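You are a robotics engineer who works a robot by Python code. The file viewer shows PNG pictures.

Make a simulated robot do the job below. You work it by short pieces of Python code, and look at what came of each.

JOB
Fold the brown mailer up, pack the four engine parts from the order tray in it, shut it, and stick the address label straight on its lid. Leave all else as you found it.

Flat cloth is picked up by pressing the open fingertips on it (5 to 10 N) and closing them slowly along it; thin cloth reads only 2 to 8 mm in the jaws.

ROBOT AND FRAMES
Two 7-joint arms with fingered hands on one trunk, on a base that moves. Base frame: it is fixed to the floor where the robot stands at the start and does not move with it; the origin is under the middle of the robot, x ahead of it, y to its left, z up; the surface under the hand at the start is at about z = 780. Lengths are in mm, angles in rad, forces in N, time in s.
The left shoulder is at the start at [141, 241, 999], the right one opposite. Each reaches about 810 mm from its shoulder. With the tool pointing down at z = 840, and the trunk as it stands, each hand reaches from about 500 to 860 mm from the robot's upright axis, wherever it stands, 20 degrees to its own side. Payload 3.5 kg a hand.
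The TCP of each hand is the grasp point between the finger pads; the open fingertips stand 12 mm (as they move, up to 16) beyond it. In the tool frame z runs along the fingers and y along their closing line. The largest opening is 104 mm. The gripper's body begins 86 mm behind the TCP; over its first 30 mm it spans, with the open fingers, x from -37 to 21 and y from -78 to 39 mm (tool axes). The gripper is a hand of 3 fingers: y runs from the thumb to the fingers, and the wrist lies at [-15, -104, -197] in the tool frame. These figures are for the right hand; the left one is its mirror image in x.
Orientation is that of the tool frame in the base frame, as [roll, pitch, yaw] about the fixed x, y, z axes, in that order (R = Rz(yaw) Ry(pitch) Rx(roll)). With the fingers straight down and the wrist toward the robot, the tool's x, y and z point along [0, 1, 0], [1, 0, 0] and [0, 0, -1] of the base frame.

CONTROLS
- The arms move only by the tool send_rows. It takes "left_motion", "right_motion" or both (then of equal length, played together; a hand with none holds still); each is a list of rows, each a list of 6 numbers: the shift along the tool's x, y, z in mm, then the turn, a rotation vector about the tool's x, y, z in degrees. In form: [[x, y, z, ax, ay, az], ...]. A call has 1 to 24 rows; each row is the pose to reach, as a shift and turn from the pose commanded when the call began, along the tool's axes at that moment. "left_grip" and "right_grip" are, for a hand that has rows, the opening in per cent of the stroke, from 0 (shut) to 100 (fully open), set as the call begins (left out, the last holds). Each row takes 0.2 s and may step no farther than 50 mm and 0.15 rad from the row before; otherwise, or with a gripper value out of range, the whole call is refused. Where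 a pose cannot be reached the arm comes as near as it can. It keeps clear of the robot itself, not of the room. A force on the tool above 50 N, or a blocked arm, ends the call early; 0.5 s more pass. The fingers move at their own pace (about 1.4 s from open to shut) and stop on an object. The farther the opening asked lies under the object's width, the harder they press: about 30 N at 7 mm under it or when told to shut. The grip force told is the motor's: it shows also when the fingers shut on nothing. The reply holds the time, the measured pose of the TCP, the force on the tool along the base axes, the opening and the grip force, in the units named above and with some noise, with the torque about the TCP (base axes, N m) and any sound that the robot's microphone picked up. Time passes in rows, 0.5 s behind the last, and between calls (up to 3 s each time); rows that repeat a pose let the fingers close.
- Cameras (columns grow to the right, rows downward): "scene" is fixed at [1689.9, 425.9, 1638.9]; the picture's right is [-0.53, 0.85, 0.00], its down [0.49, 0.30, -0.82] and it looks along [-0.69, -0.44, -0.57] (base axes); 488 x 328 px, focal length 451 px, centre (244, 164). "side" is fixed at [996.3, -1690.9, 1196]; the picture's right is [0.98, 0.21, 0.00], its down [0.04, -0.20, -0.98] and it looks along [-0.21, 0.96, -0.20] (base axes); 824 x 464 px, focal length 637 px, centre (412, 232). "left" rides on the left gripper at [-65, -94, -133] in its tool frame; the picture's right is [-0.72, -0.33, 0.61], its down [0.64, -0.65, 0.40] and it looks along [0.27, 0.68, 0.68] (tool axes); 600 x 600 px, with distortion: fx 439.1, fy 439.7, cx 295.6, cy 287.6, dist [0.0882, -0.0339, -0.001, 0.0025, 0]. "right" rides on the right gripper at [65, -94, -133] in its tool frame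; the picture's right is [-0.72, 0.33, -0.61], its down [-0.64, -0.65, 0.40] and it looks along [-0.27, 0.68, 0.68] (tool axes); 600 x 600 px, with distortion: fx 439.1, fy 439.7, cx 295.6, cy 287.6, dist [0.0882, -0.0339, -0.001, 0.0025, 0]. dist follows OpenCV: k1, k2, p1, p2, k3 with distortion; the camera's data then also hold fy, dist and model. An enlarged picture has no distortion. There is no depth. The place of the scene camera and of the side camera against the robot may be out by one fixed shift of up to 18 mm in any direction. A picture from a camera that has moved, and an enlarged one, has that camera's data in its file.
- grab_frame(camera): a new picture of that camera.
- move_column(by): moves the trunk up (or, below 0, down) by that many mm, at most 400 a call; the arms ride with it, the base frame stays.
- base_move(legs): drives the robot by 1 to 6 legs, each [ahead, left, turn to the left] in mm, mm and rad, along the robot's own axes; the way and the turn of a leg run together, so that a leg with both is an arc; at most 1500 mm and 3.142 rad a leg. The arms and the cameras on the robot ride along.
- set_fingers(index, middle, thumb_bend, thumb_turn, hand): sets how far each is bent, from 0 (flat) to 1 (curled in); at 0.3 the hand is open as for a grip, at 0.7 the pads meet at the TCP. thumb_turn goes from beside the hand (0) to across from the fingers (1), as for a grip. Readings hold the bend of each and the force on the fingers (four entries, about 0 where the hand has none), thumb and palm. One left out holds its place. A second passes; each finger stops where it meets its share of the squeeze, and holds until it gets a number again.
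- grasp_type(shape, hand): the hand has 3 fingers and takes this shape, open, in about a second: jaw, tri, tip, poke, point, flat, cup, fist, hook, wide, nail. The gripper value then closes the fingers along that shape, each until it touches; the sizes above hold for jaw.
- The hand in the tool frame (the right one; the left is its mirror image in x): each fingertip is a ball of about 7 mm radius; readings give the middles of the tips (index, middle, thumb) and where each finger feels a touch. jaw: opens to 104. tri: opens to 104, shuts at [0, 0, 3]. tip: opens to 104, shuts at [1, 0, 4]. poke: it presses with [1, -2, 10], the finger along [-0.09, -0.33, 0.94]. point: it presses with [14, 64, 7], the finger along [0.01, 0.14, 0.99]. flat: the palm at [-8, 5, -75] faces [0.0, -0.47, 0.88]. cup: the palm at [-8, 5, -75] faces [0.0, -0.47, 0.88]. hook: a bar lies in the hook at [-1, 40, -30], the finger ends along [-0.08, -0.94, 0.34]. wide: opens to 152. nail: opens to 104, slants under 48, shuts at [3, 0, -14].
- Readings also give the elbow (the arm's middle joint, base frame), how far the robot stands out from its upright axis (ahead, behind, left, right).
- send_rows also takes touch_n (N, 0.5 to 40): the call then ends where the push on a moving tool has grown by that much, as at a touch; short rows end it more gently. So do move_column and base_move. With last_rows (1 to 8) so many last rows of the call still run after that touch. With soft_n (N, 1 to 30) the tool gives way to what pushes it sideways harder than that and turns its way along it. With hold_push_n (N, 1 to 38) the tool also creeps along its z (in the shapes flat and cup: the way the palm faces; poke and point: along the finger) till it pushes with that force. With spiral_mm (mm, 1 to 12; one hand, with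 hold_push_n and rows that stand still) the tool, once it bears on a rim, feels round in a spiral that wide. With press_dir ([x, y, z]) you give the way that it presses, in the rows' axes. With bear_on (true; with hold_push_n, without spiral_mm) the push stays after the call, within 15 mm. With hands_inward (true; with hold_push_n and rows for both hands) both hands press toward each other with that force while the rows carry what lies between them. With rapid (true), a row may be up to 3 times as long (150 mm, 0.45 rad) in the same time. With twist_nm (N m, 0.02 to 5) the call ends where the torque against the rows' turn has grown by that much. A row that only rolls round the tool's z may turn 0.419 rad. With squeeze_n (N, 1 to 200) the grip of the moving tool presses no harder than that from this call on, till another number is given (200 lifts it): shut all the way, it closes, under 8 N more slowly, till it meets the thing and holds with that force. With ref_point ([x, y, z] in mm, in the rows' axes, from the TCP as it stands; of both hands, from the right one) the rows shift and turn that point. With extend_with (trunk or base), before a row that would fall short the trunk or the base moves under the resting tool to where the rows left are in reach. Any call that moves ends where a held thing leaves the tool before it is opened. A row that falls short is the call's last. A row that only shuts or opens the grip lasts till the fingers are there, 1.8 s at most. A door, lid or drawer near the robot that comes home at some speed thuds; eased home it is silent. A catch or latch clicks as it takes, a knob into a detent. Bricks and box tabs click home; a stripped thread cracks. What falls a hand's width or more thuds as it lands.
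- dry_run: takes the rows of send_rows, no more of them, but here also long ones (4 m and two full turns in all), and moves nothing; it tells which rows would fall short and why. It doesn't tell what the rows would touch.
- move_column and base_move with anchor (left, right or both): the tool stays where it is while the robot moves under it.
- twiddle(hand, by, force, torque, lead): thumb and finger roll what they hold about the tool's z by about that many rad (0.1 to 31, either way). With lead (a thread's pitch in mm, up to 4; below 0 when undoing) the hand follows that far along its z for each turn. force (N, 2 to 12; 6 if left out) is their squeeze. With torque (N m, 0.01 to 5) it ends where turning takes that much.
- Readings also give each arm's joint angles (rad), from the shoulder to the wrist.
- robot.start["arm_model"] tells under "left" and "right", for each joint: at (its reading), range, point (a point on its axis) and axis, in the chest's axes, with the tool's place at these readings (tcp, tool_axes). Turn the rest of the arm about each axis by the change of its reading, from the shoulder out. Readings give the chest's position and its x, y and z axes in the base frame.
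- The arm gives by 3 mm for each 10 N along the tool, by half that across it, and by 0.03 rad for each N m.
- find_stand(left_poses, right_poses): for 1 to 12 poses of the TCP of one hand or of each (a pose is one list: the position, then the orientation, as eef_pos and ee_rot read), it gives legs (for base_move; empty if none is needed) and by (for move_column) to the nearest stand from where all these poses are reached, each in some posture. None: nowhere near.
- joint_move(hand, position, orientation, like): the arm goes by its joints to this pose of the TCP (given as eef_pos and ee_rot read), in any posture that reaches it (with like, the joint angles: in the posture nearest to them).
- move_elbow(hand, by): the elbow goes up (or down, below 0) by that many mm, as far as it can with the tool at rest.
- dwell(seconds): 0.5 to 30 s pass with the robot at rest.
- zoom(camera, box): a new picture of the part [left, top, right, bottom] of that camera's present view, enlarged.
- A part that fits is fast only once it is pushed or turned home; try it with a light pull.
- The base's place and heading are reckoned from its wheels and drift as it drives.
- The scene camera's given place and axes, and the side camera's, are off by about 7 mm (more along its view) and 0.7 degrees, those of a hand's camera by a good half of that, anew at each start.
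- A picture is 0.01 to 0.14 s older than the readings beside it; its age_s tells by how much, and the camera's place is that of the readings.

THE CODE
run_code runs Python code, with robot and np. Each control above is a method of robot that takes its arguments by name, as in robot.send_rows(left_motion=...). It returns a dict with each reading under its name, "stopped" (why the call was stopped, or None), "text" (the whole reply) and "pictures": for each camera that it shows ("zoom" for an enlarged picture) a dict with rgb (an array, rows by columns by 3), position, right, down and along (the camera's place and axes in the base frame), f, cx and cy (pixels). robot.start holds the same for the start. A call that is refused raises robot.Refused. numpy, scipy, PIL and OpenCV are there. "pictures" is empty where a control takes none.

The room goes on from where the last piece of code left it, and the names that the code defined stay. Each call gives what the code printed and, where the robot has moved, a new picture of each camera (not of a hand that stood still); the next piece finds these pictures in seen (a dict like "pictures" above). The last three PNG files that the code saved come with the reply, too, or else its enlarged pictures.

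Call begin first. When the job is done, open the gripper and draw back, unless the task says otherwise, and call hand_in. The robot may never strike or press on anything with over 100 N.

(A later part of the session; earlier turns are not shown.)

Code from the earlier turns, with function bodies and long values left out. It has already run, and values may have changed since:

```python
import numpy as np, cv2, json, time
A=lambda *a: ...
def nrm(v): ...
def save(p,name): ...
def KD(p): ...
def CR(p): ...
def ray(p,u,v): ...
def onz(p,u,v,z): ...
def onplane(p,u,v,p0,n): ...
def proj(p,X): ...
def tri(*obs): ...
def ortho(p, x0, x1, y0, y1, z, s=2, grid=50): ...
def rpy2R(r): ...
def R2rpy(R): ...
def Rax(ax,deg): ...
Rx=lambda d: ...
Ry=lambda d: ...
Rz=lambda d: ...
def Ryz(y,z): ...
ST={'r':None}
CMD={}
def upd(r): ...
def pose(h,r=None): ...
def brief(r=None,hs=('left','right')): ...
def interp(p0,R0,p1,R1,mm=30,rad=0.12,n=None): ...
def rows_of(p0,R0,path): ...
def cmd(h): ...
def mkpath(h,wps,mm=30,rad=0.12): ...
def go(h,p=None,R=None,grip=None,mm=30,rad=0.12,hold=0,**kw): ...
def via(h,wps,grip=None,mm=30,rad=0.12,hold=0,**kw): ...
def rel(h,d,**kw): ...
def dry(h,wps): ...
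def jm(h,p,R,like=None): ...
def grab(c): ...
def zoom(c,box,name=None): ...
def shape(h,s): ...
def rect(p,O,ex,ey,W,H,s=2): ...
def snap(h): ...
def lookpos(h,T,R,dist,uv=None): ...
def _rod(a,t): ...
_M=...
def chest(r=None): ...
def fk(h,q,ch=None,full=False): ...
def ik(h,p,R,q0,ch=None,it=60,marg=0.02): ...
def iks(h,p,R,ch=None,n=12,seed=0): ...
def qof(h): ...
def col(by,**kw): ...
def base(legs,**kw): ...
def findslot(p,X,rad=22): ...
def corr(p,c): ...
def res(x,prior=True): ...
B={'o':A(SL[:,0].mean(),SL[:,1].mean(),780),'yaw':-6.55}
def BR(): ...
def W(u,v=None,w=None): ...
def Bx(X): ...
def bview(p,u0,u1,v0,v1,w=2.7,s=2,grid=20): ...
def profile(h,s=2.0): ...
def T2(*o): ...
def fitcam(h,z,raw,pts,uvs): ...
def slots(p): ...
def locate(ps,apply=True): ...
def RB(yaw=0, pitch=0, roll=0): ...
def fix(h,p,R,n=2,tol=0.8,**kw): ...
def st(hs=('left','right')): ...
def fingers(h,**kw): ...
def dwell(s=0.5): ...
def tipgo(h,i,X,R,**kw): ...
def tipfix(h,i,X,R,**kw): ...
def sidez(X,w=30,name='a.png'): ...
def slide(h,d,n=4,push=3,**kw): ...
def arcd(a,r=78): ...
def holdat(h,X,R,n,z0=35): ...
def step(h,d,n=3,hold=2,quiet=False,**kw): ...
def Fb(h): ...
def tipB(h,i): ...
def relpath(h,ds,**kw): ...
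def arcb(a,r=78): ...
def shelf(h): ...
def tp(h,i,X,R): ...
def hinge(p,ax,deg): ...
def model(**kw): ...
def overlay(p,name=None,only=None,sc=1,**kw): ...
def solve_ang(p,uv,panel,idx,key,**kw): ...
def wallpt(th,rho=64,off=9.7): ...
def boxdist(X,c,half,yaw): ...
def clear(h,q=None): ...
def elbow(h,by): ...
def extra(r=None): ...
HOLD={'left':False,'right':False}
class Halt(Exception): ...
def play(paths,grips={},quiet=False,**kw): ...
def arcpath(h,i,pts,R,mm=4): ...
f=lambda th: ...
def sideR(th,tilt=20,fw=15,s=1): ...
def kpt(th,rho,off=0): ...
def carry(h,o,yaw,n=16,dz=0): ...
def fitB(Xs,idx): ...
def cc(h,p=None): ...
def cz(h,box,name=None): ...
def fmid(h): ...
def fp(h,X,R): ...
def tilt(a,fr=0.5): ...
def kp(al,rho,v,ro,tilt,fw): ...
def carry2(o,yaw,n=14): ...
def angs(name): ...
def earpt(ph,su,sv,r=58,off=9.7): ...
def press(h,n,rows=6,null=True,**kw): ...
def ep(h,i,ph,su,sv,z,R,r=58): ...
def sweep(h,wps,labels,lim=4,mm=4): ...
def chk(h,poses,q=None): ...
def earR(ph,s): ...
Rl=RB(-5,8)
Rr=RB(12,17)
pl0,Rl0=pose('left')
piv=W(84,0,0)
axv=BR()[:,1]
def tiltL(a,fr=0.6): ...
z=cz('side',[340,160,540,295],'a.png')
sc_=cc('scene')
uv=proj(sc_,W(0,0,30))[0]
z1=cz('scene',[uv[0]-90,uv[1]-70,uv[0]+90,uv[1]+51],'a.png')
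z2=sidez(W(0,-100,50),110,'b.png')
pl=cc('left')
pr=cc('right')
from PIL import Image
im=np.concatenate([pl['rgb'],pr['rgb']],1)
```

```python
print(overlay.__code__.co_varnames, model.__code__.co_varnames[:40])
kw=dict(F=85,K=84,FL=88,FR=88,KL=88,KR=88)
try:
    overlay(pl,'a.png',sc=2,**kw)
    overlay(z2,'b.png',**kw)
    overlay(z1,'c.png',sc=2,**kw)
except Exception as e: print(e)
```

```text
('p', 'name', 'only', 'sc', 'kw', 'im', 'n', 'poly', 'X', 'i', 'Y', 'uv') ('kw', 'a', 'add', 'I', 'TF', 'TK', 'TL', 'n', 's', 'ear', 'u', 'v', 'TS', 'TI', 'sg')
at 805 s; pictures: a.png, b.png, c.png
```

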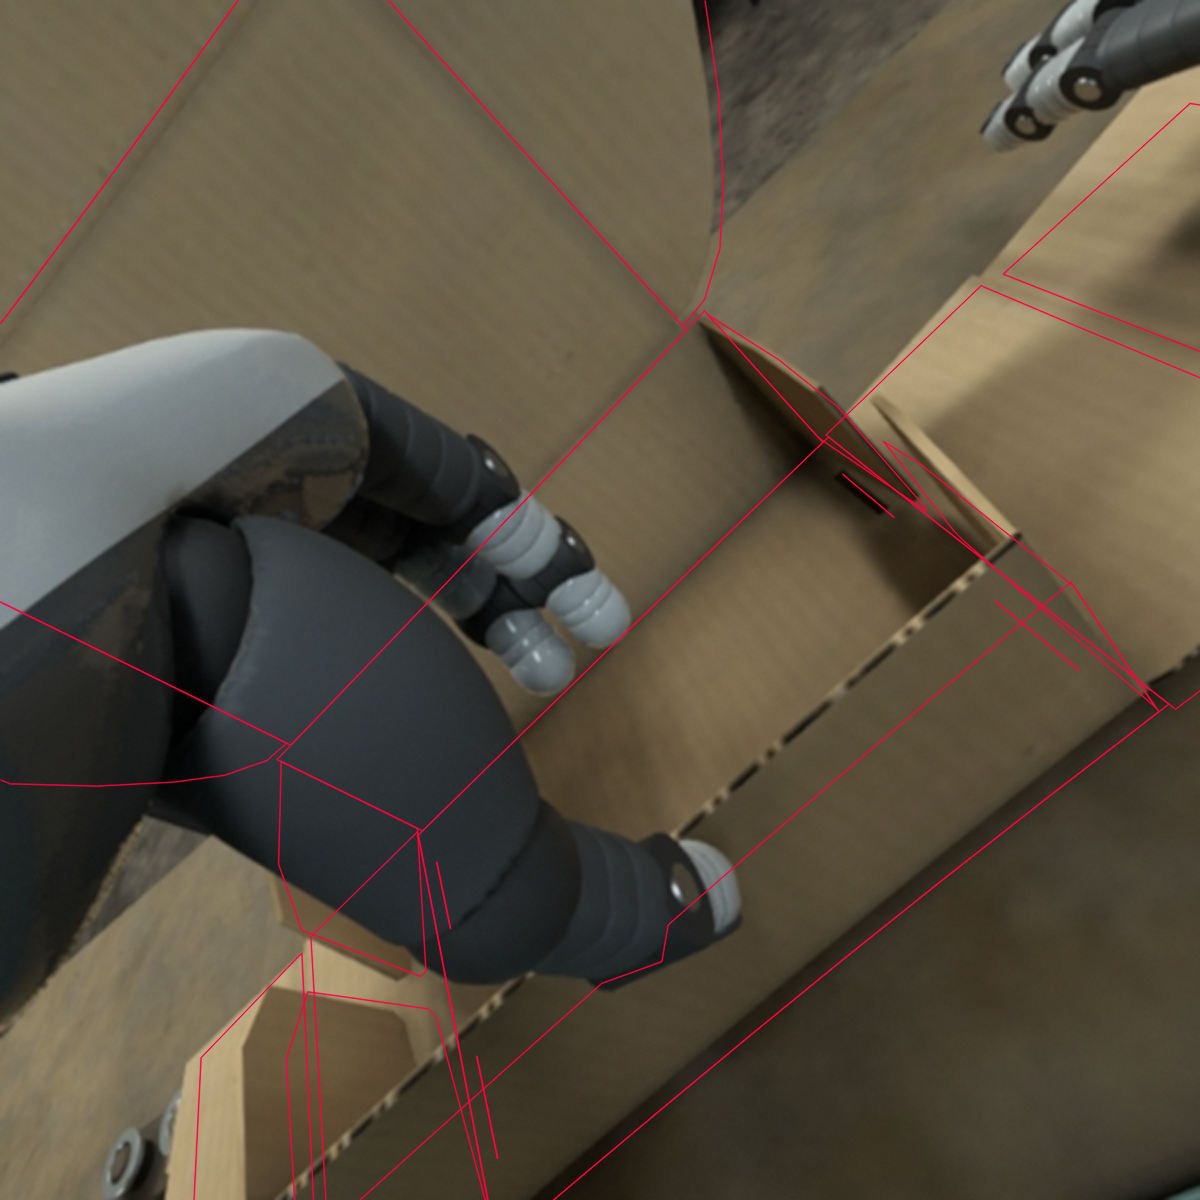

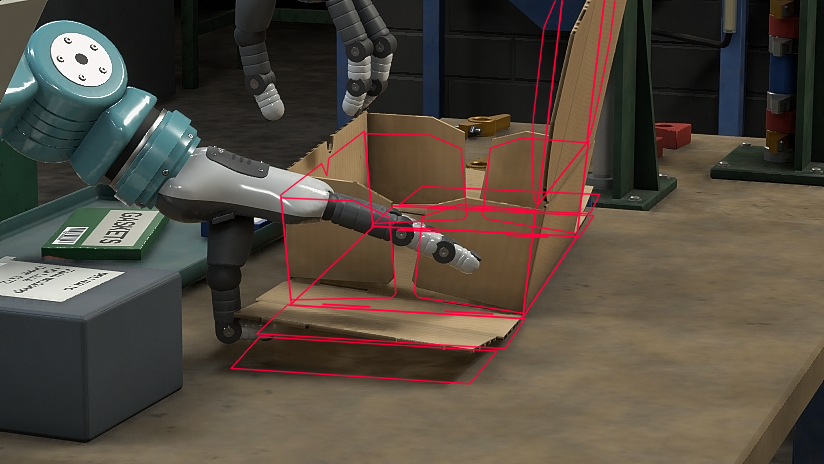

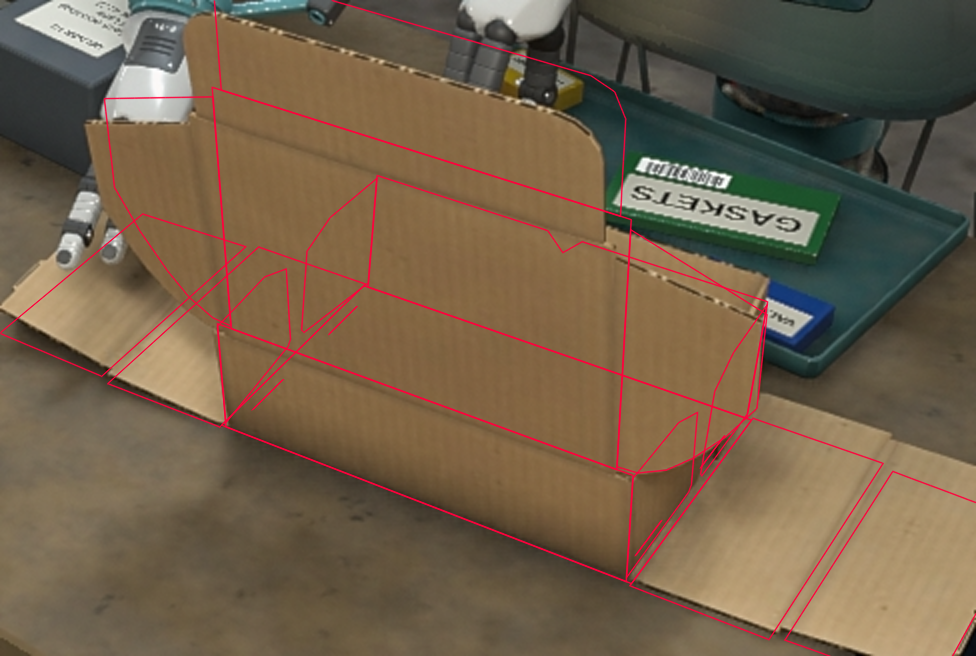

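```python
Rl=RB(0,1)
chk('left',[(W(0,42,130),Rl),(W(0,42,14),Rl)])
go('left',W(-3,42,135),Rl,grip=100,hold=2)
go('left',W(0,42,50),Rl,mm=15)
z2=sidez(W(0,-100,50),110,'b.png')
```

```text
err 0.0 q [1.6, 0.6, -1.53, 1.96, 0.78, -1.51, 1.48] marg 0.5 {'table': 215, 'tray': 194, 'disp': 370, 'board': 549}
  err 0.0 q [1.4, 0.56, -1.67, 1.82, 0.53, -1.33, 1.57] marg 0.68 {'table': 99, 'tray': 87, 'disp': 333, 'board': 541}
L tcp [ -3.7  43.6 137.1] F [-0.2 -0.1 -0.3] tips [[54.1, 37.4, 135.5], [55.5, 54.8, 134.4], [-62.7, 43.7, 135.4]] ff [0.0, 0.0, 0.1, 0.0, 0.0, 0.0] bend [0.3, 0.3, 0.35, 0.98]
L tcp [ 1.2 42.2 45.3] F [-0.8 -0.3 -0.7] tips [[59.0, 36.1, 43.6], [60.4, 53.5, 42.6], [-57.8, 42.2, 43.7]] ff [0.0, 0.0, 0.0, 0.0, 0.1, 0.0] bend [0.3, 0.3, 0.35, 0.97]
at 809 s; pictures: scene, left, side, b.png
```

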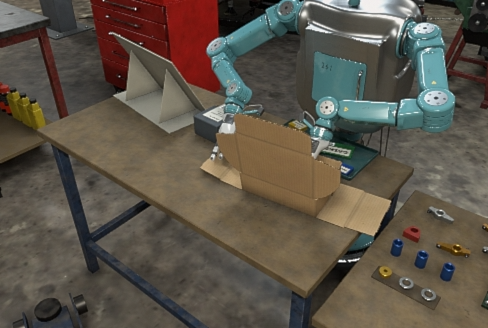

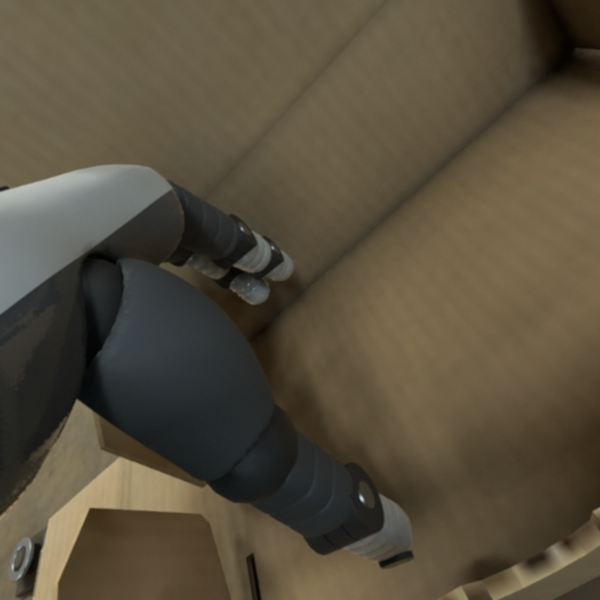

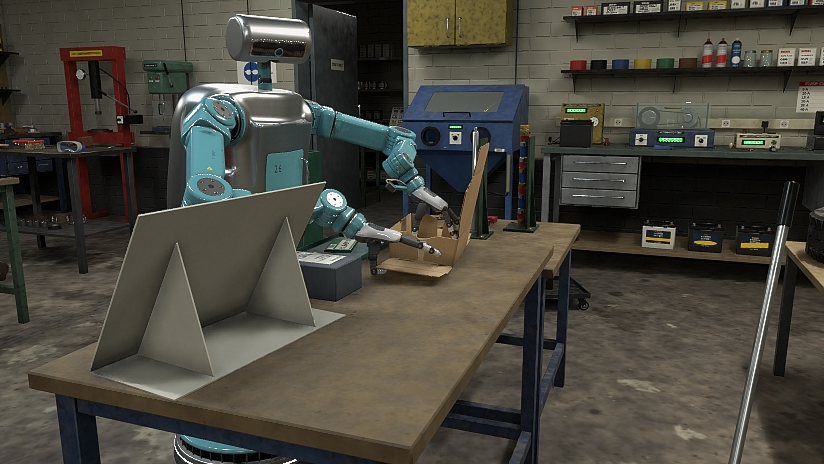

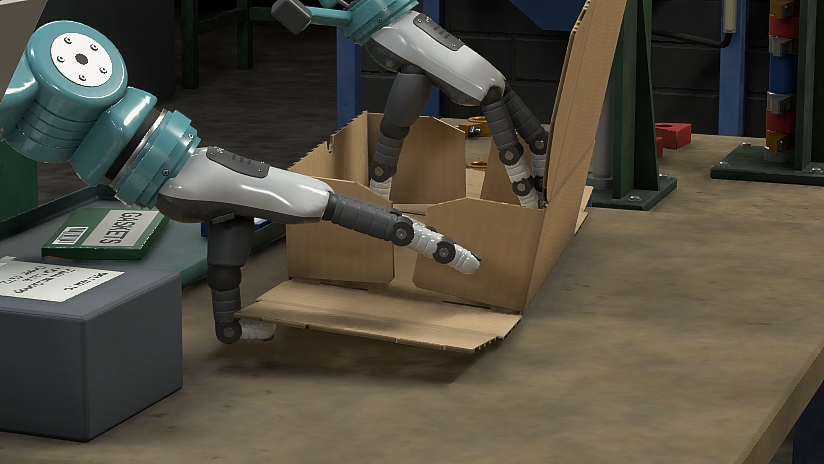

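```python
fix('left',W(2,42,40),Rl,n=1)
go('left',W(2,42,5),touch_n=5,mm=4)
press('left',18)
st()
z2=sidez(W(0,-100,50),110,'b.png')
```

```text
touch at row 9
L tcp [ 1.2 42.3 13.5] F [ 0.  -0.1  2.3] tips [[59.1, 36.7, 12.2], [60.3, 54.1, 11.2], [-57.7, 41.8, 11.5]] ff [0.0, 1.2, 0.0, 0.0, 0.4, 0.1] bend [0.3, 0.3, 0.35, 0.97]
L tcp [ 0.8 43.1 12.6] F [ 0.2  0.8 19.1] tips [[58.7, 37.4, 11.3], [61.5, 54.8, 10.5], [-56.9, 41.9, 11.0]] ff [0.0, 9.4, 0.1, 0.1, 8.7, 0.0] bend [0.3, 0.29, 0.38, 0.97]
L tcp [ 0.8 43.1 12.6] F [ 0.2  0.8 19.1] tips [[58.7, 37.4, 11.3], [61.5, 54.8, 10.5], [-56.9, 41.9, 11.0]] ff [0.0, 9.4, 0.1, 0.1, 8.7, 0.0] bend [0.3, 0.29, 0.38, 0.97]
R tcp [ -32.  -251.8   16.7] F [-0.2 -0.  -0.9] tips [[47.5, -220.9, 68.6], [63.7, -242.1, 65.7], [-64.9, -259.5, 21.3]] ff [0.0, 0.0, 0.1, 0.0, 0.7, 0.0] bend [0.0, 0.0, 0.39, 1.0]
at 819 s; pictures: scene, left, side, b.png
```

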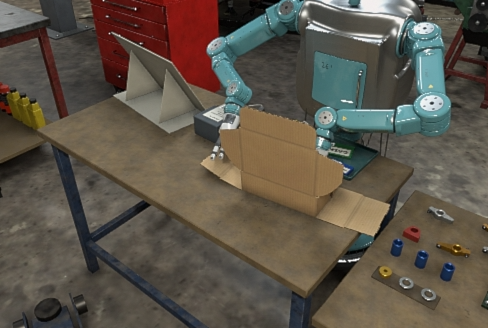

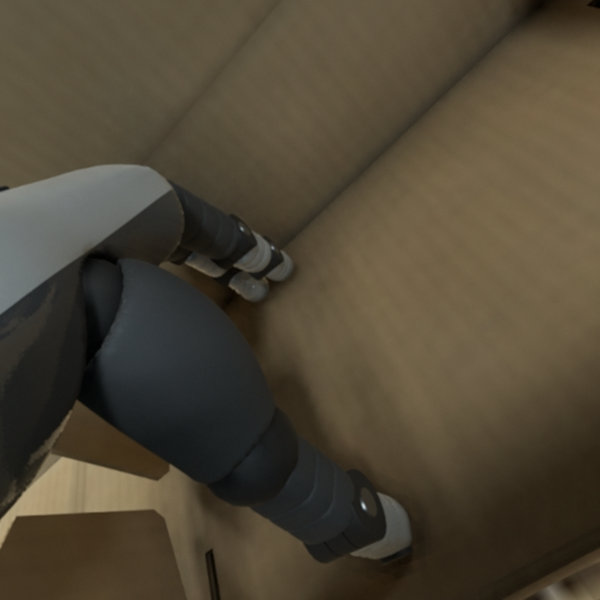

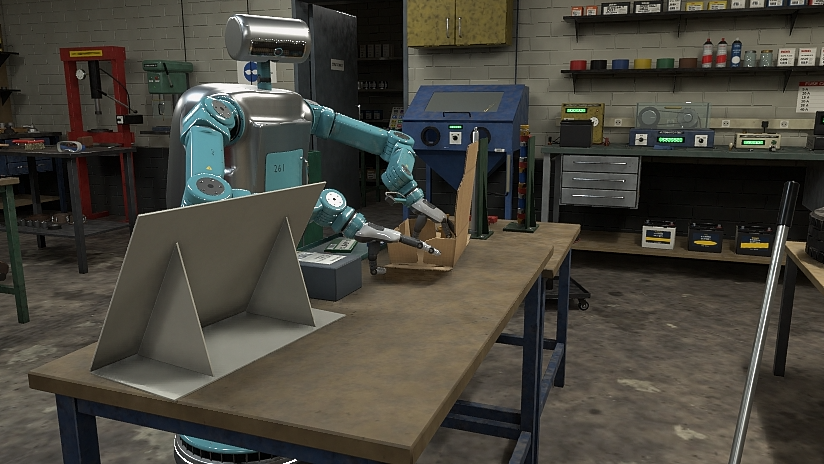

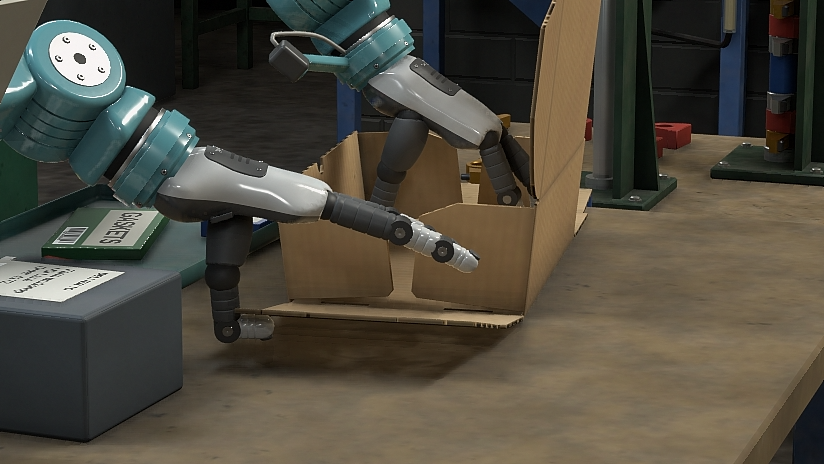

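```python
Rr=RB(12,17)
def sarc(th,r=133,s=-1,u=-64):
    t=np.radians(th); return W(u,s*(127.5+r*np.cos(t)),1.5+r*np.sin(t))
ths=[15,25,35,45,55,65]
chk('right',[tp('right',2,sarc(t),Rr) for t in (15,45,80,100)])
ok=sweep('right',[tp('right',2,sarc(t,130),Rr) for t in ths],ths,lim=4,mm=8)
st()
z2=sidez(W(0,-100,90),120,'b.png')
```

```text
err 0.0 q [0.89, 0.89, -1.15, 2.01, 0.25, -0.87, 1.0] marg 0.5 {'table': 94, 'tray': 82, 'disp': 39, 'board': 133}
  err 0.1 q [1.0, 0.83, -1.12, 2.12, 0.35, -1.09, 0.98] marg 0.39 {'table': 154, 'tray': 129, 'disp': 106, 'board': 141}
  err 0.1 q [1.1, 0.6, -1.14, 2.13, 0.33, -1.34, 1.01] marg 0.38 {'table': 170, 'tray': 162, 'disp': 100, 'board': 125}
  err 0.0 q [1.12, 0.45, -1.18, 2.08, 0.27, -1.42, 1.04] marg 0.44 {'table': 162, 'tray': 161, 'disp': 87, 'board': 134}
CLEARANCE right {'table': 93, 'tray': 80, 'disp': 40, 'board': 132}
15 [-0.7 -0.9 -0.6] [0.1, 0.0, 0.0, 0.0, 1.8, 0.0]
25 [-1.8 -0.5 -2. ] [0.1, 0.1, 0.0, 0.0, 2.3, 0.1]
35 [-2.1 -1.1 -0.2] [0.0, 0.0, 0.0, 0.0, 2.1, 0.0]
45 [-1.7  0.2 -2.2] [0.0, 0.1, 0.1, 0.0, 5.3, 0.1]
too much force
L tcp [ 1.3 42.4 11.4] F [ 2.  -1.1 16.4] tips [[59.2, 36.8, 10.3], [59.3, 53.4, 9.0], [-57.3, 41.7, 8.3]] ff [0.0, 9.7, 0.0, 0.1, 7.3, 0.0] bend [0.3, 0.31, 0.38, 0.97]
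R tcp [ -28.4 -211.7   86.6] F [-1.7  0.2 -2.2] tips [[50.9, -180.5, 138.7], [67.1, -201.8, 135.9], [-62.3, -218.4, 90.6]] ff [0.0, 0.1, 0.1, 0.0, 5.3, 0.1] bend [0.0, 0.0, 0.38, 1.0]
at 826 s; pictures: scene, right, side, b.png
```

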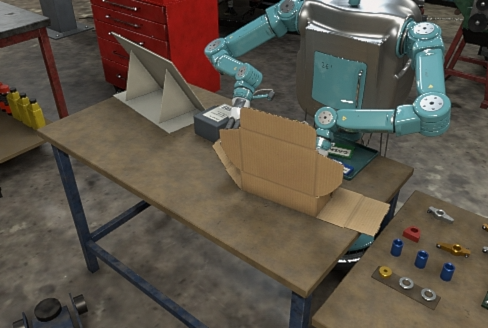

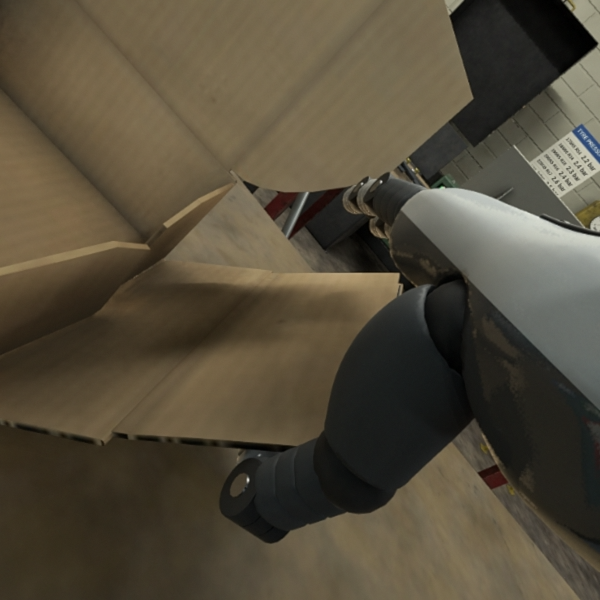

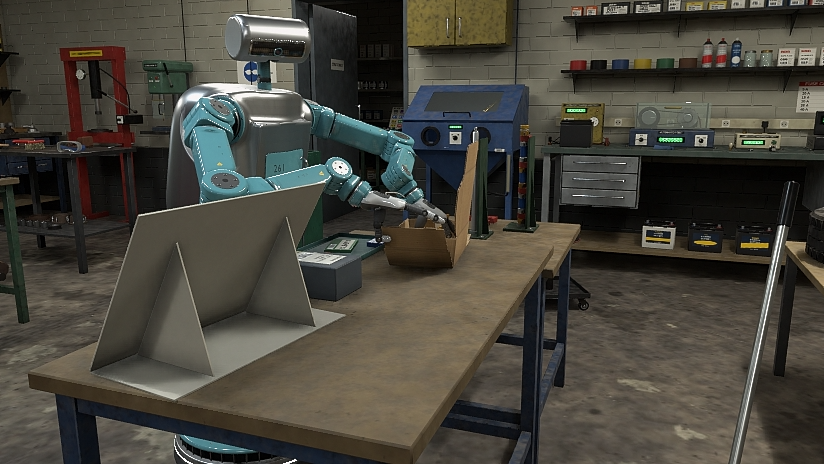

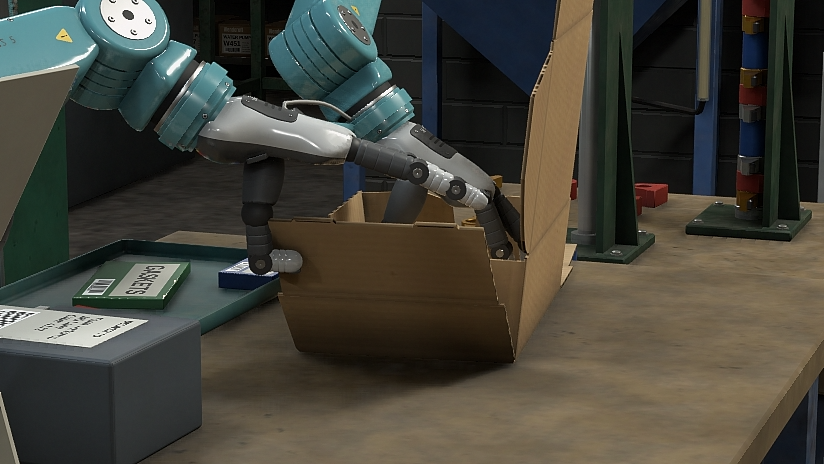

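```python
Rr=RB(14,25)
go('right',*tp('right',2,sarc(45,132,u=-66),Rr),mm=4,rad=0.04)
ths=[52,60,68]
ok=sweep('right',[tp('right',2,sarc(t,132,u=-66),Rr) for t in ths],ths,lim=4,mm=6)
st()
z2=sidez(W(0,-100,90),120,'b.png')
```

```text
R tcp [ -30.8 -211.9   93.6] F [ 0.1 -0.8 -1.3] tips [[39.7, -180.0, 156.8], [56.9, -200.6, 155.6], [-65.6, -219.2, 92.5]] ff [0.0, 0.0, 0.0, 0.0, 0.7, 0.0] bend [0.0, 0.0, 0.38, 1.0]
52 [ 0.7 -0.6 -1. ] [0.0, 0.1, 0.0, 0.0, 0.8, 0.0]
60 [ 0.5 -0.8 -1.1] [0.0, 0.0, 0.1, 0.0, 0.9, 0.0]
68 [ 0.4 -0.7  0.1] [0.0, 0.0, 0.1, 0.0, 1.0, 0.0]
L tcp [ 0.1 42.6 13.3] F [ 0.4 -0.5 18. ] tips [[58.0, 36.9, 12.1], [59.2, 53.6, 10.5], [-57.9, 42.0, 10.8]] ff [0.0, 9.1, 0.0, 0.1, 9.2, 0.1] bend [0.3, 0.3, 0.38, 0.97]
R tcp [ -31.4 -168.2  124.4] F [ 0.4 -0.7  0.1] tips [[39.1, -136.4, 187.6], [56.3, -156.9, 186.4], [-66.2, -175.5, 123.3]] ff [0.0, 0.0, 0.1, 0.0, 1.0, 0.0] bend [0.0, 0.0, 0.38, 1.0]
at 834 s; pictures: scene, right, side, b.png
```

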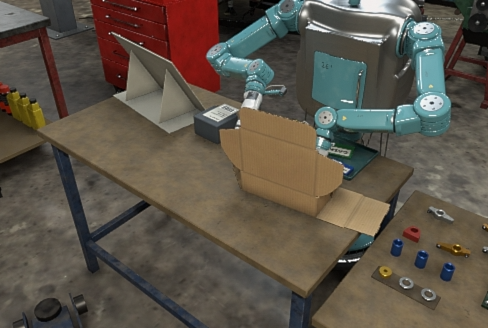

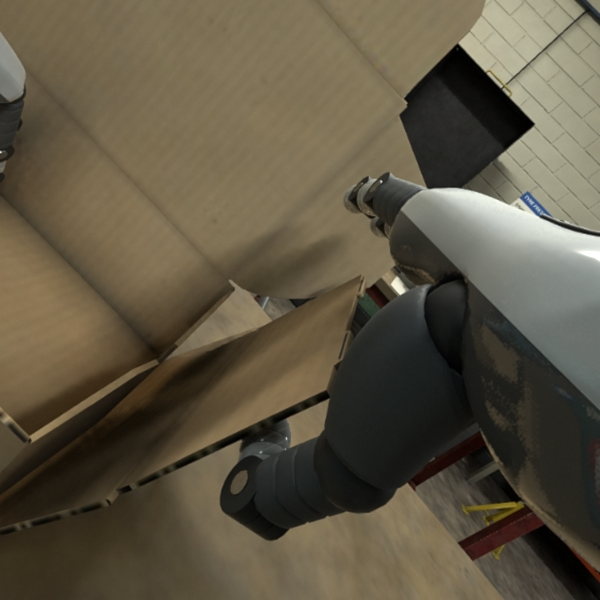

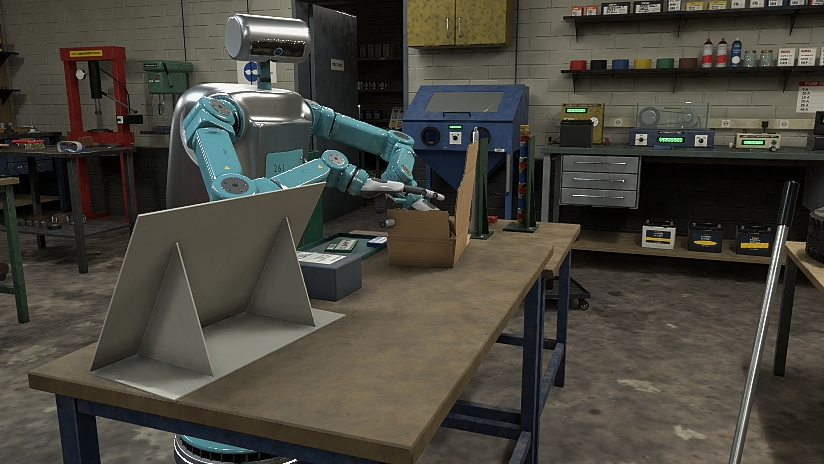

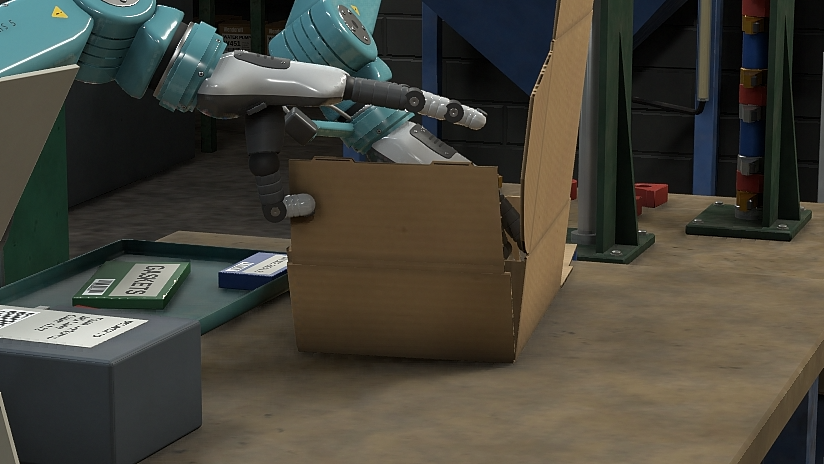

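```python
def rarc(ph,r=55,s=-1,u=-66,off=9.8):
    t=np.radians(ph); return W(u,s*(125.5-r*np.sin(t)+off*np.cos(t)),79+r*np.cos(t)+off*np.sin(t))
wps=[tp('right',2,sarc(t,132,u=-66),Rr) for t in (76,83)]+[tp('right',2,rarc(p,53),Rr) for p in (8,18,28)]
chk('right',wps[-1:])
ok=sweep('right',wps,[76,83,'r8','r18','r28'],lim=4,mm=5)
st()
z2=sidez(W(0,-100,90),120,'b.png')
```

```text
err 0.1 q [1.02, 0.51, -1.16, 2.14, 0.1, -1.31, 1.03] marg 0.37 {'table': 144, 'tray': 149, 'disp': 76, 'board': 128}
76 [ 1.2 -0.5  0.2] [0.0, 0.0, 0.1, 0.0, 1.0, 0.1]
83 [ 0.6 -0.7 -0.6] [0.0, 0.1, 0.0, 0.1, 0.6, 0.1]
r8 [-0.5 -0.6  0.7] [0.0, 0.0, 0.0, 0.1, 0.8, 0.0]
r18 [-1.  -1.6  0. ] [0.0, 0.0, 0.1, 0.0, 1.7, 0.0]
r28 [-0.1 -2.1 -0.4] [0.0, 0.0, 0.0, 0.0, 2.2, 0.0]
L tcp [-0.1 42.7 13.3] F [-2.   0.5 17.9] tips [[57.8, 36.8, 12.1], [59.2, 53.7, 11.1], [-57.4, 42.1, 10.5]] ff [0.0, 9.5, 0.1, 0.0, 8.5, 0.0] bend [0.3, 0.3, 0.38, 0.97]
R tcp [ -29.7 -105.5  130.7] F [-0.1 -2.1 -0.4] tips [[41.2, -74.4, 193.7], [58.3, -95.1, 192.3], [-63.3, -112.8, 130.2]] ff [0.0, 0.0, 0.0, 0.0, 2.2, 0.0] bend [0.0, 0.0, 0.38, 1.0]
at 842 s; pictures: scene, right, side, b.png
```

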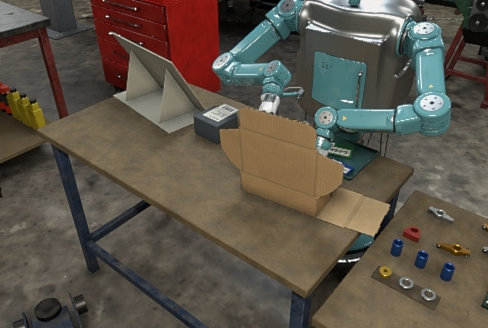

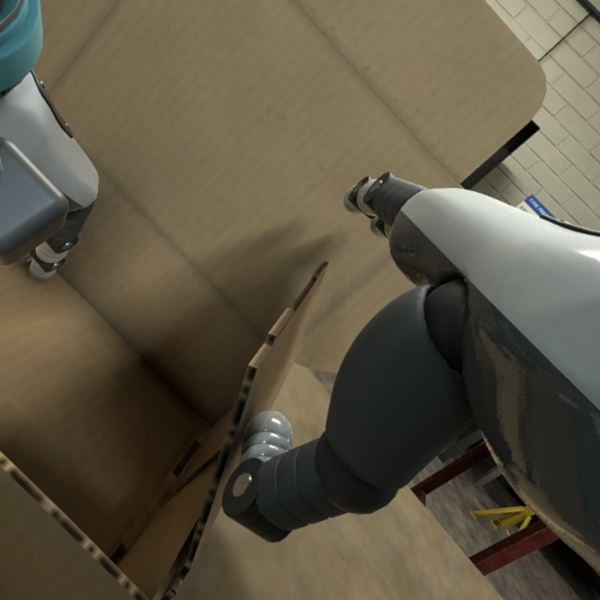

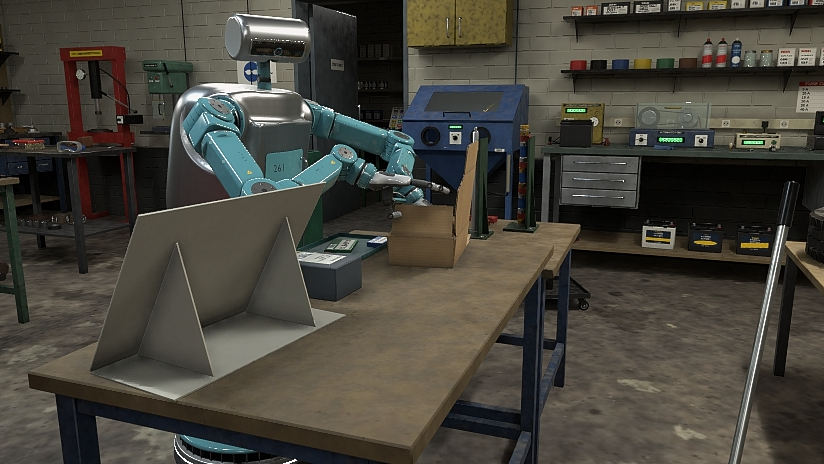

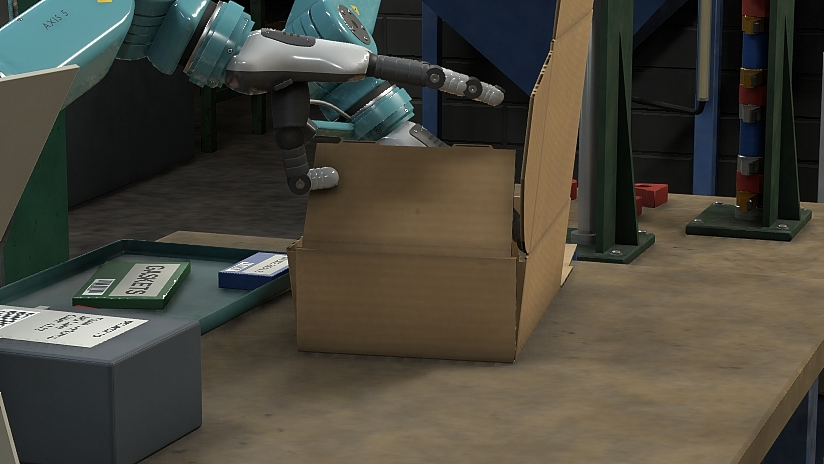

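```python
phs=[38,48,58,68,76]
wps=[tp('right',2,rarc(p,52,u=-62+(p-28)*0.1),RB(14,25-(p-28)*0.15)) for p in phs]
ok=sweep('right',wps,phs,lim=5,mm=5)
st()
z2=sidez(W(0,-100,90),120,'b.png')
pl=cc('left'); save(pl['rgb'],'a.png') if False else None
```

```text
38 [ 0.  -1.3  1.2] [0.0, 0.1, 0.1, 0.1, 2.2, 0.0]
48 [ 0.3 -3.4  1.2] [0.0, 0.1, 0.0, 0.1, 2.7, 0.1]
58 [ 0.8 -1.8  2.8] [0.0, 0.0, 0.0, 0.0, 2.8, 0.0]
68 [ 0.2 -2.3  2.2] [0.1, 0.0, 0.0, 0.1, 2.3, 0.0]
76 [-0.2 -1.4  2.4] [0.1, 0.1, 0.1, 0.0, 2.4, 0.0]
L tcp [-0.1 42.7 13.6] F [ 0.  -0.3 18.1] tips [[57.8, 36.8, 12.7], [59.3, 53.7, 11.0], [-57.3, 43.0, 10.7]] ff [0.0, 10.3, 0.0, 0.1, 8.3, 0.1] bend [0.3, 0.3, 0.38, 0.97]
R tcp [-22.3 -72.6  98.1] F [-0.2 -1.4  2.4] tips [[55.3, -39.2, 151.3], [72.2, -59.8, 148.6], [-55.3, -81.6, 102.4]] ff [0.1, 0.1, 0.1, 0.0, 2.4, 0.0] bend [0.0, 0.0, 0.39, 1.0]
at 850 s; pictures: scene, right, side, b.png
```

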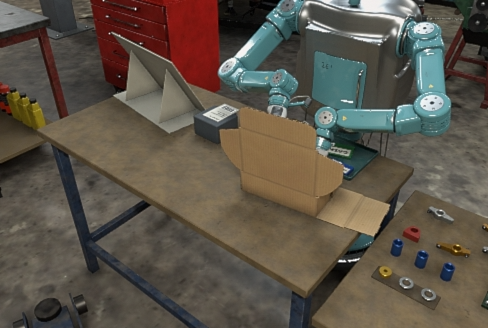

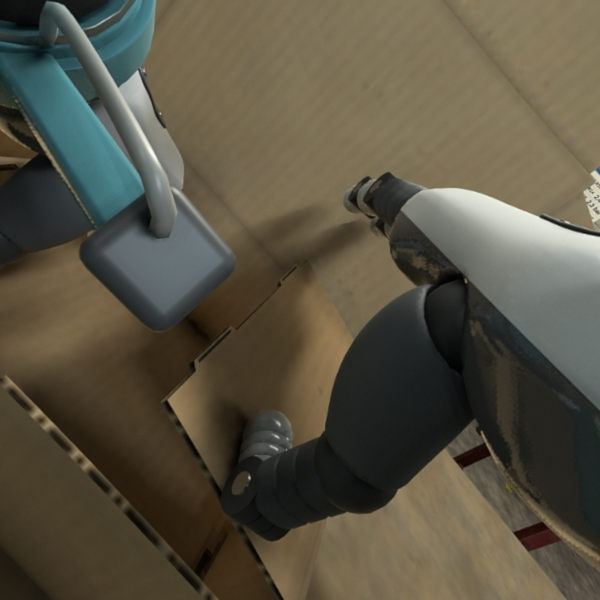

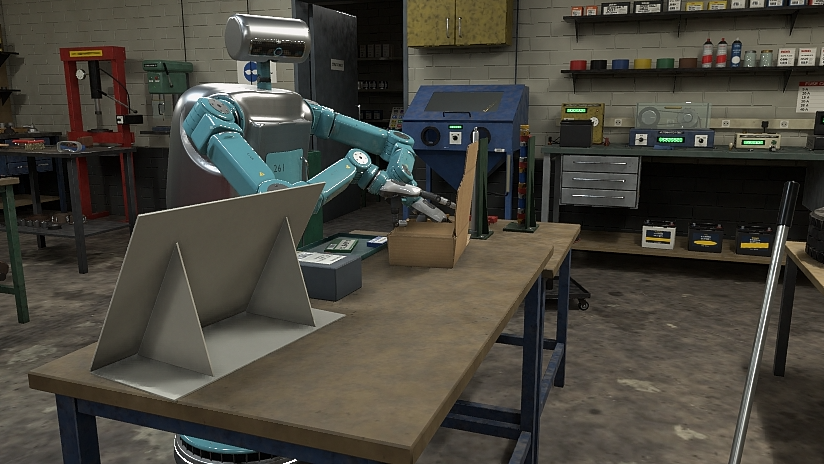

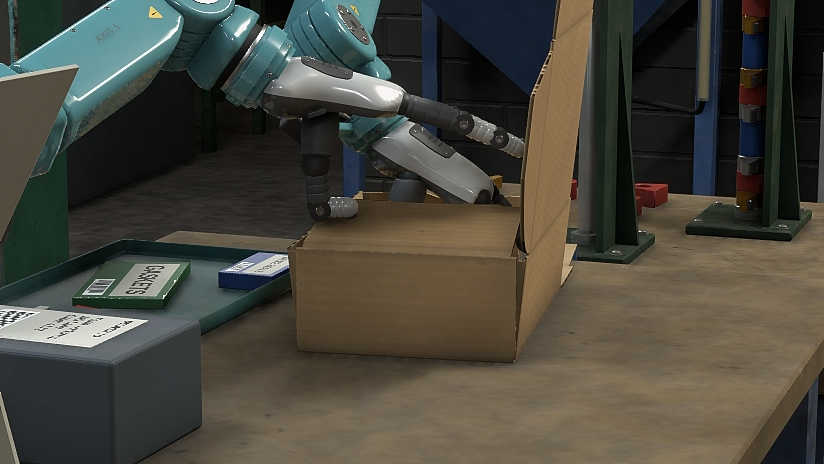

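```python
wps=[tp('right',2,rarc(p,52,u=-62+(p-28)*0.1),RB(14,25-(p-28)*0.15)) for p in (60,45,28)]
via('right',wps,mm=10,quiet=True)
pts=[(-135,130),(-155,127),(-175,120),(-195,112),(-215,104),(-235,100)]
ok=sweep('right',[tp('right',2,W(-66,v,z),Rr) for v,z in pts],pts,lim=5,mm=8)
st()
z2=sidez(W(0,-100,90),120,'b.png')
```

```text
(-135, 130) [-0.8 -0.7  0.1] [0.0, 0.0, 0.1, 0.0, 0.1, 0.0]
(-155, 127) [ 0.4 -0.6  0. ] [0.0, 0.1, 0.0, 0.1, 0.0, 0.0]
(-175, 120) [0.4 0.6 0.2] [0.0, 0.0, 0.0, 0.1, 0.1, 0.0]
(-195, 112) [ 0.3 -1.2  0.5] [0.0, 0.0, 0.1, 0.0, 0.0, 0.0]
(-215, 104) [-1.  -0.5  0.2] [0.0, 0.0, 0.1, 0.1, 0.0, 0.1]
(-235, 100) [ 0.2 -0.9 -0.1] [0.0, 0.0, 0.0, 0.1, 0.0, 0.0]
L tcp [ 0.3 43.  11.7] F [-0.9 -1.1 17.9] tips [[58.2, 37.2, 10.5], [59.1, 54.4, 9.3], [-58.1, 43.1, 8.6]] ff [0.0, 9.1, 0.1, 0.1, 9.2, 0.1] bend [0.3, 0.3, 0.38, 0.97]
R tcp [ -33.  -229.4  100.4] F [ 0.2 -0.9 -0.1] tips [[38.2, -198.7, 163.3], [55.1, -219.6, 162.0], [-66.0, -236.4, 100.6]] ff [0.0, 0.0, 0.0, 0.1, 0.0, 0.0] bend [0.0, 0.0, 0.39, 1.0]
at 862 s; pictures: scene, right, side, b.png
```

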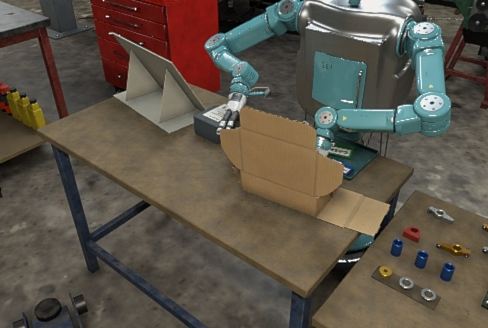

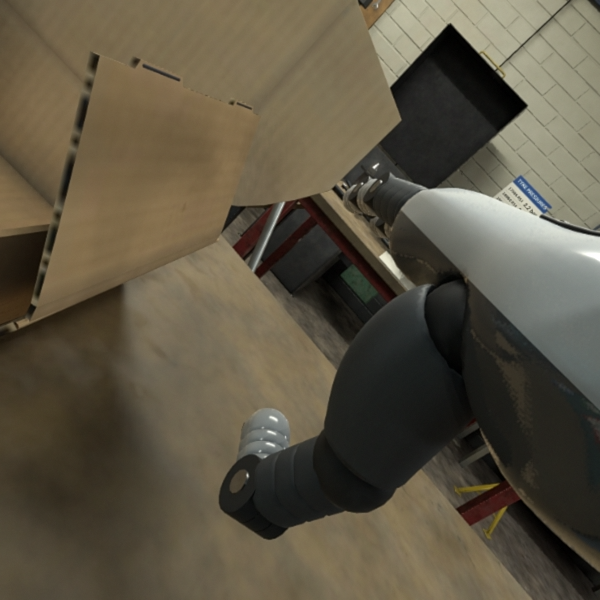

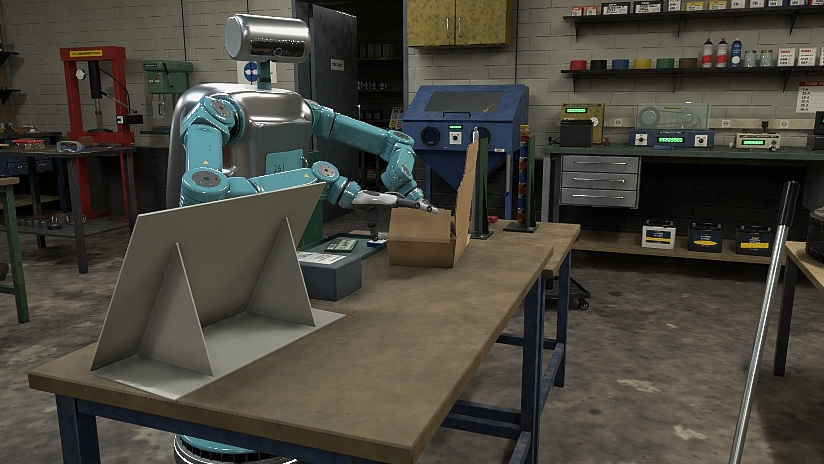

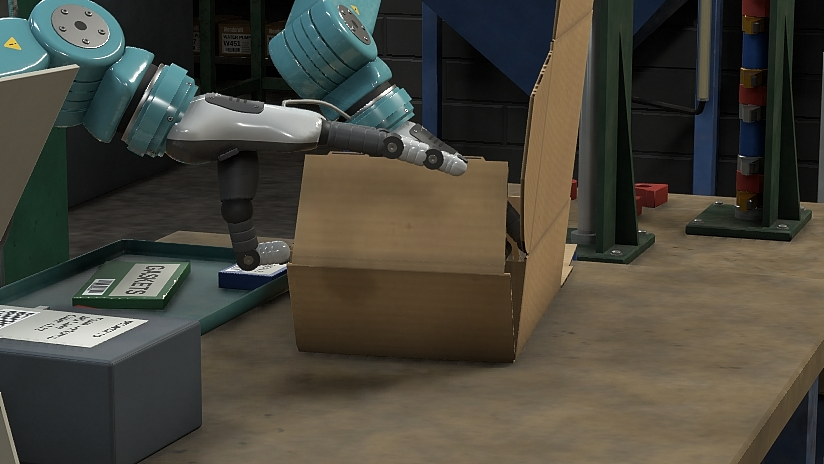

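```python
print(_M['right'][5])
for yaw in (90,75):
    print('yaw',yaw)
    ps=[(W(-20,-260,170),RB(45,15)),(W(0,-230,150),RB(yaw,15)),(W(0,-150,125),RB(yaw,15)),(W(0,-105,80),RB(yaw,15)),(W(0,-110,40),RB(yaw,8)),(W(0,-122,25),RB(yaw,0))]
    chk('right',ps)
overlay(cc('right'),'a.png',F=85,K=86,FL=88,FR=88,KL=88,KR=88,SR=60,IR=48)
```

```text
[[-1.2  3. ]
 [-0.4  2.6]
 [-2.6  2.6]
 [ 0.   2.5]
 [-2.9  2.9]
 [-2.   2. ]
 [-3.   3. ]]
yaw 90
  err 0.1 q [1.47, 1.05, -1.33, 1.85, 1.57, -0.71, -0.16] marg 0.66 {'table': 236, 'tray': 240, 'disp': 159, 'board': 131}
  err 0.0 q [1.47, 0.62, -1.24, 1.1, 2.17, -1.34, -1.32] marg 0.66 {'table': 216, 'tray': 259, 'disp': 159, 'board': 107}
  err 0.3 q [1.44, 0.5, -1.29, 1.17, 2.11, -1.18, -1.22] marg 0.76 {'table': 191, 'tray': 221, 'disp': 158, 'board': 140}
  err 0.1 q [1.38, 0.39, -1.32, 1.11, 2.06, -1.09, -1.24] marg 0.79 {'table': 146, 'tray': 184, 'disp': 130, 'board': 154}
  err 0.0 q [1.38, 0.35, -1.4, 1.05, 1.98, -1.06, -1.22] marg 0.75 {'table': 117, 'tray': 163, 'disp': 118, 'board': 162}
  err 0.0 q [1.42, 0.32, -1.48, 1.05, 1.89, -1.07, -1.14] marg 0.72 {'table': 112, 'tray': 159, 'disp': 125, 'board': 168}
yaw 75
  err 0.1 q [1.47, 1.05, -1.33, 1.85, 1.57, -0.71, -0.16] marg 0.66 {'table': 236, 'tray': 240, 'disp': 159, 'board': 131}
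  err 0.0 q [1.44, 0.76, -1.25, 1.37, 2.08, -1.06, -1.03] marg 0.78 {'table': 216, 'tray': 245, 'disp': 150, 'board': 103}
  err 0.2 q [1.43, 0.63, -1.33, 1.43, 1.97, -0.9, -0.89] marg 0.9 {'table': 191, 'tray': 206, 'disp': 150, 'board': 130}
  err 0.1 q [1.37, 0.52, -1.38, 1.37, 1.9, -0.8, -0.87] marg 0.92 {'table': 146, 'tray': 167, 'disp': 128, 'board': 138}
  err 0.0 q [1.38, 0.46, -1.46, 1.3, 1.83, -0.81, -0.84] marg 0.86 {'table': 117, 'tray': 147, 'disp': 115, 'board': 144}
  err 0.0 q [1.43, 0.42, -1.54, 1.25, 1.76, -0.87, -0.76] marg 0.82 {'table': 112, 'tray': 147, 'disp': 123, 'board': 153}
at 864 s; pictures: a.png
```

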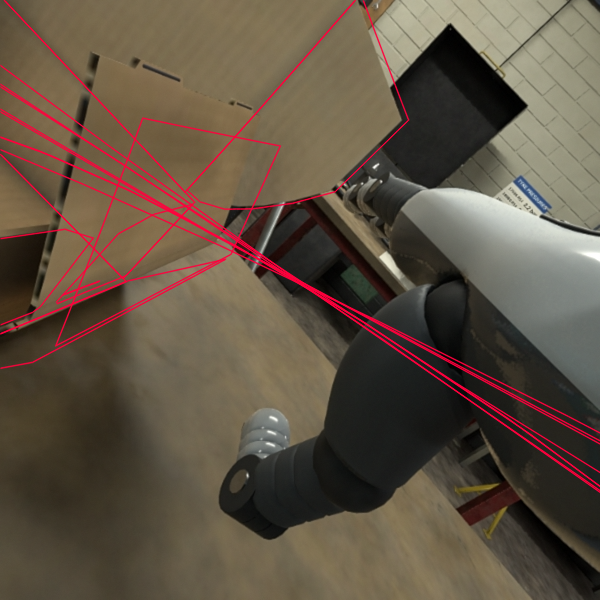

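```python
go('right',W(-30,-265,160),RB(30,18),quiet=True)
shape('right','jaw'); go('right',grip=55,hold=6,quiet=True)
R9=RB(90,15)
via('right',[(W(-15,-260,165),RB(60,15)),(W(0,-240,125),R9)],quiet=True)
fix('right',W(0,-235,120),R9)
st(); print(ST['r']['right_fingertips'])
z2=sidez(W(0,-100,90),120,'b.png')
overlay(cc('right'),'a.png',F=85,K=86,FL=88,FR=88,KL=88,KR=88,SR=62,IR=22,sc=2)
```

```text
L tcp [-0.5 42.2 12.4] F [ 1.5  0.2 18.1] tips [[57.4, 36.4, 11.2], [58.8, 53.4, 10.2], [-58.8, 41.6, 9.6]] ff [0.1, 8.7, 0.0, 0.1, 9.1, 0.0] bend [0.3, 0.3, 0.38, 0.97]
R tcp [   0.5 -234.3  121.4] F [ 1.1 -0.1 -0.7] tips [[-5.5, -198.3, 127.2], [11.8, -198.0, 126.0], [0.1, -268.0, 109.1]] ff [0.0, 0.1, 0.1, 0.0, 0.0, 0.1] bend [0.48, 0.48, 0.48, 1.0]
[[5.9, 36.2, 3.8], [-11.4, 36.2, 5.0], [0.5, -35.8, 3.1]]
at 876 s; pictures: scene, right, side, b.png, a.png
```

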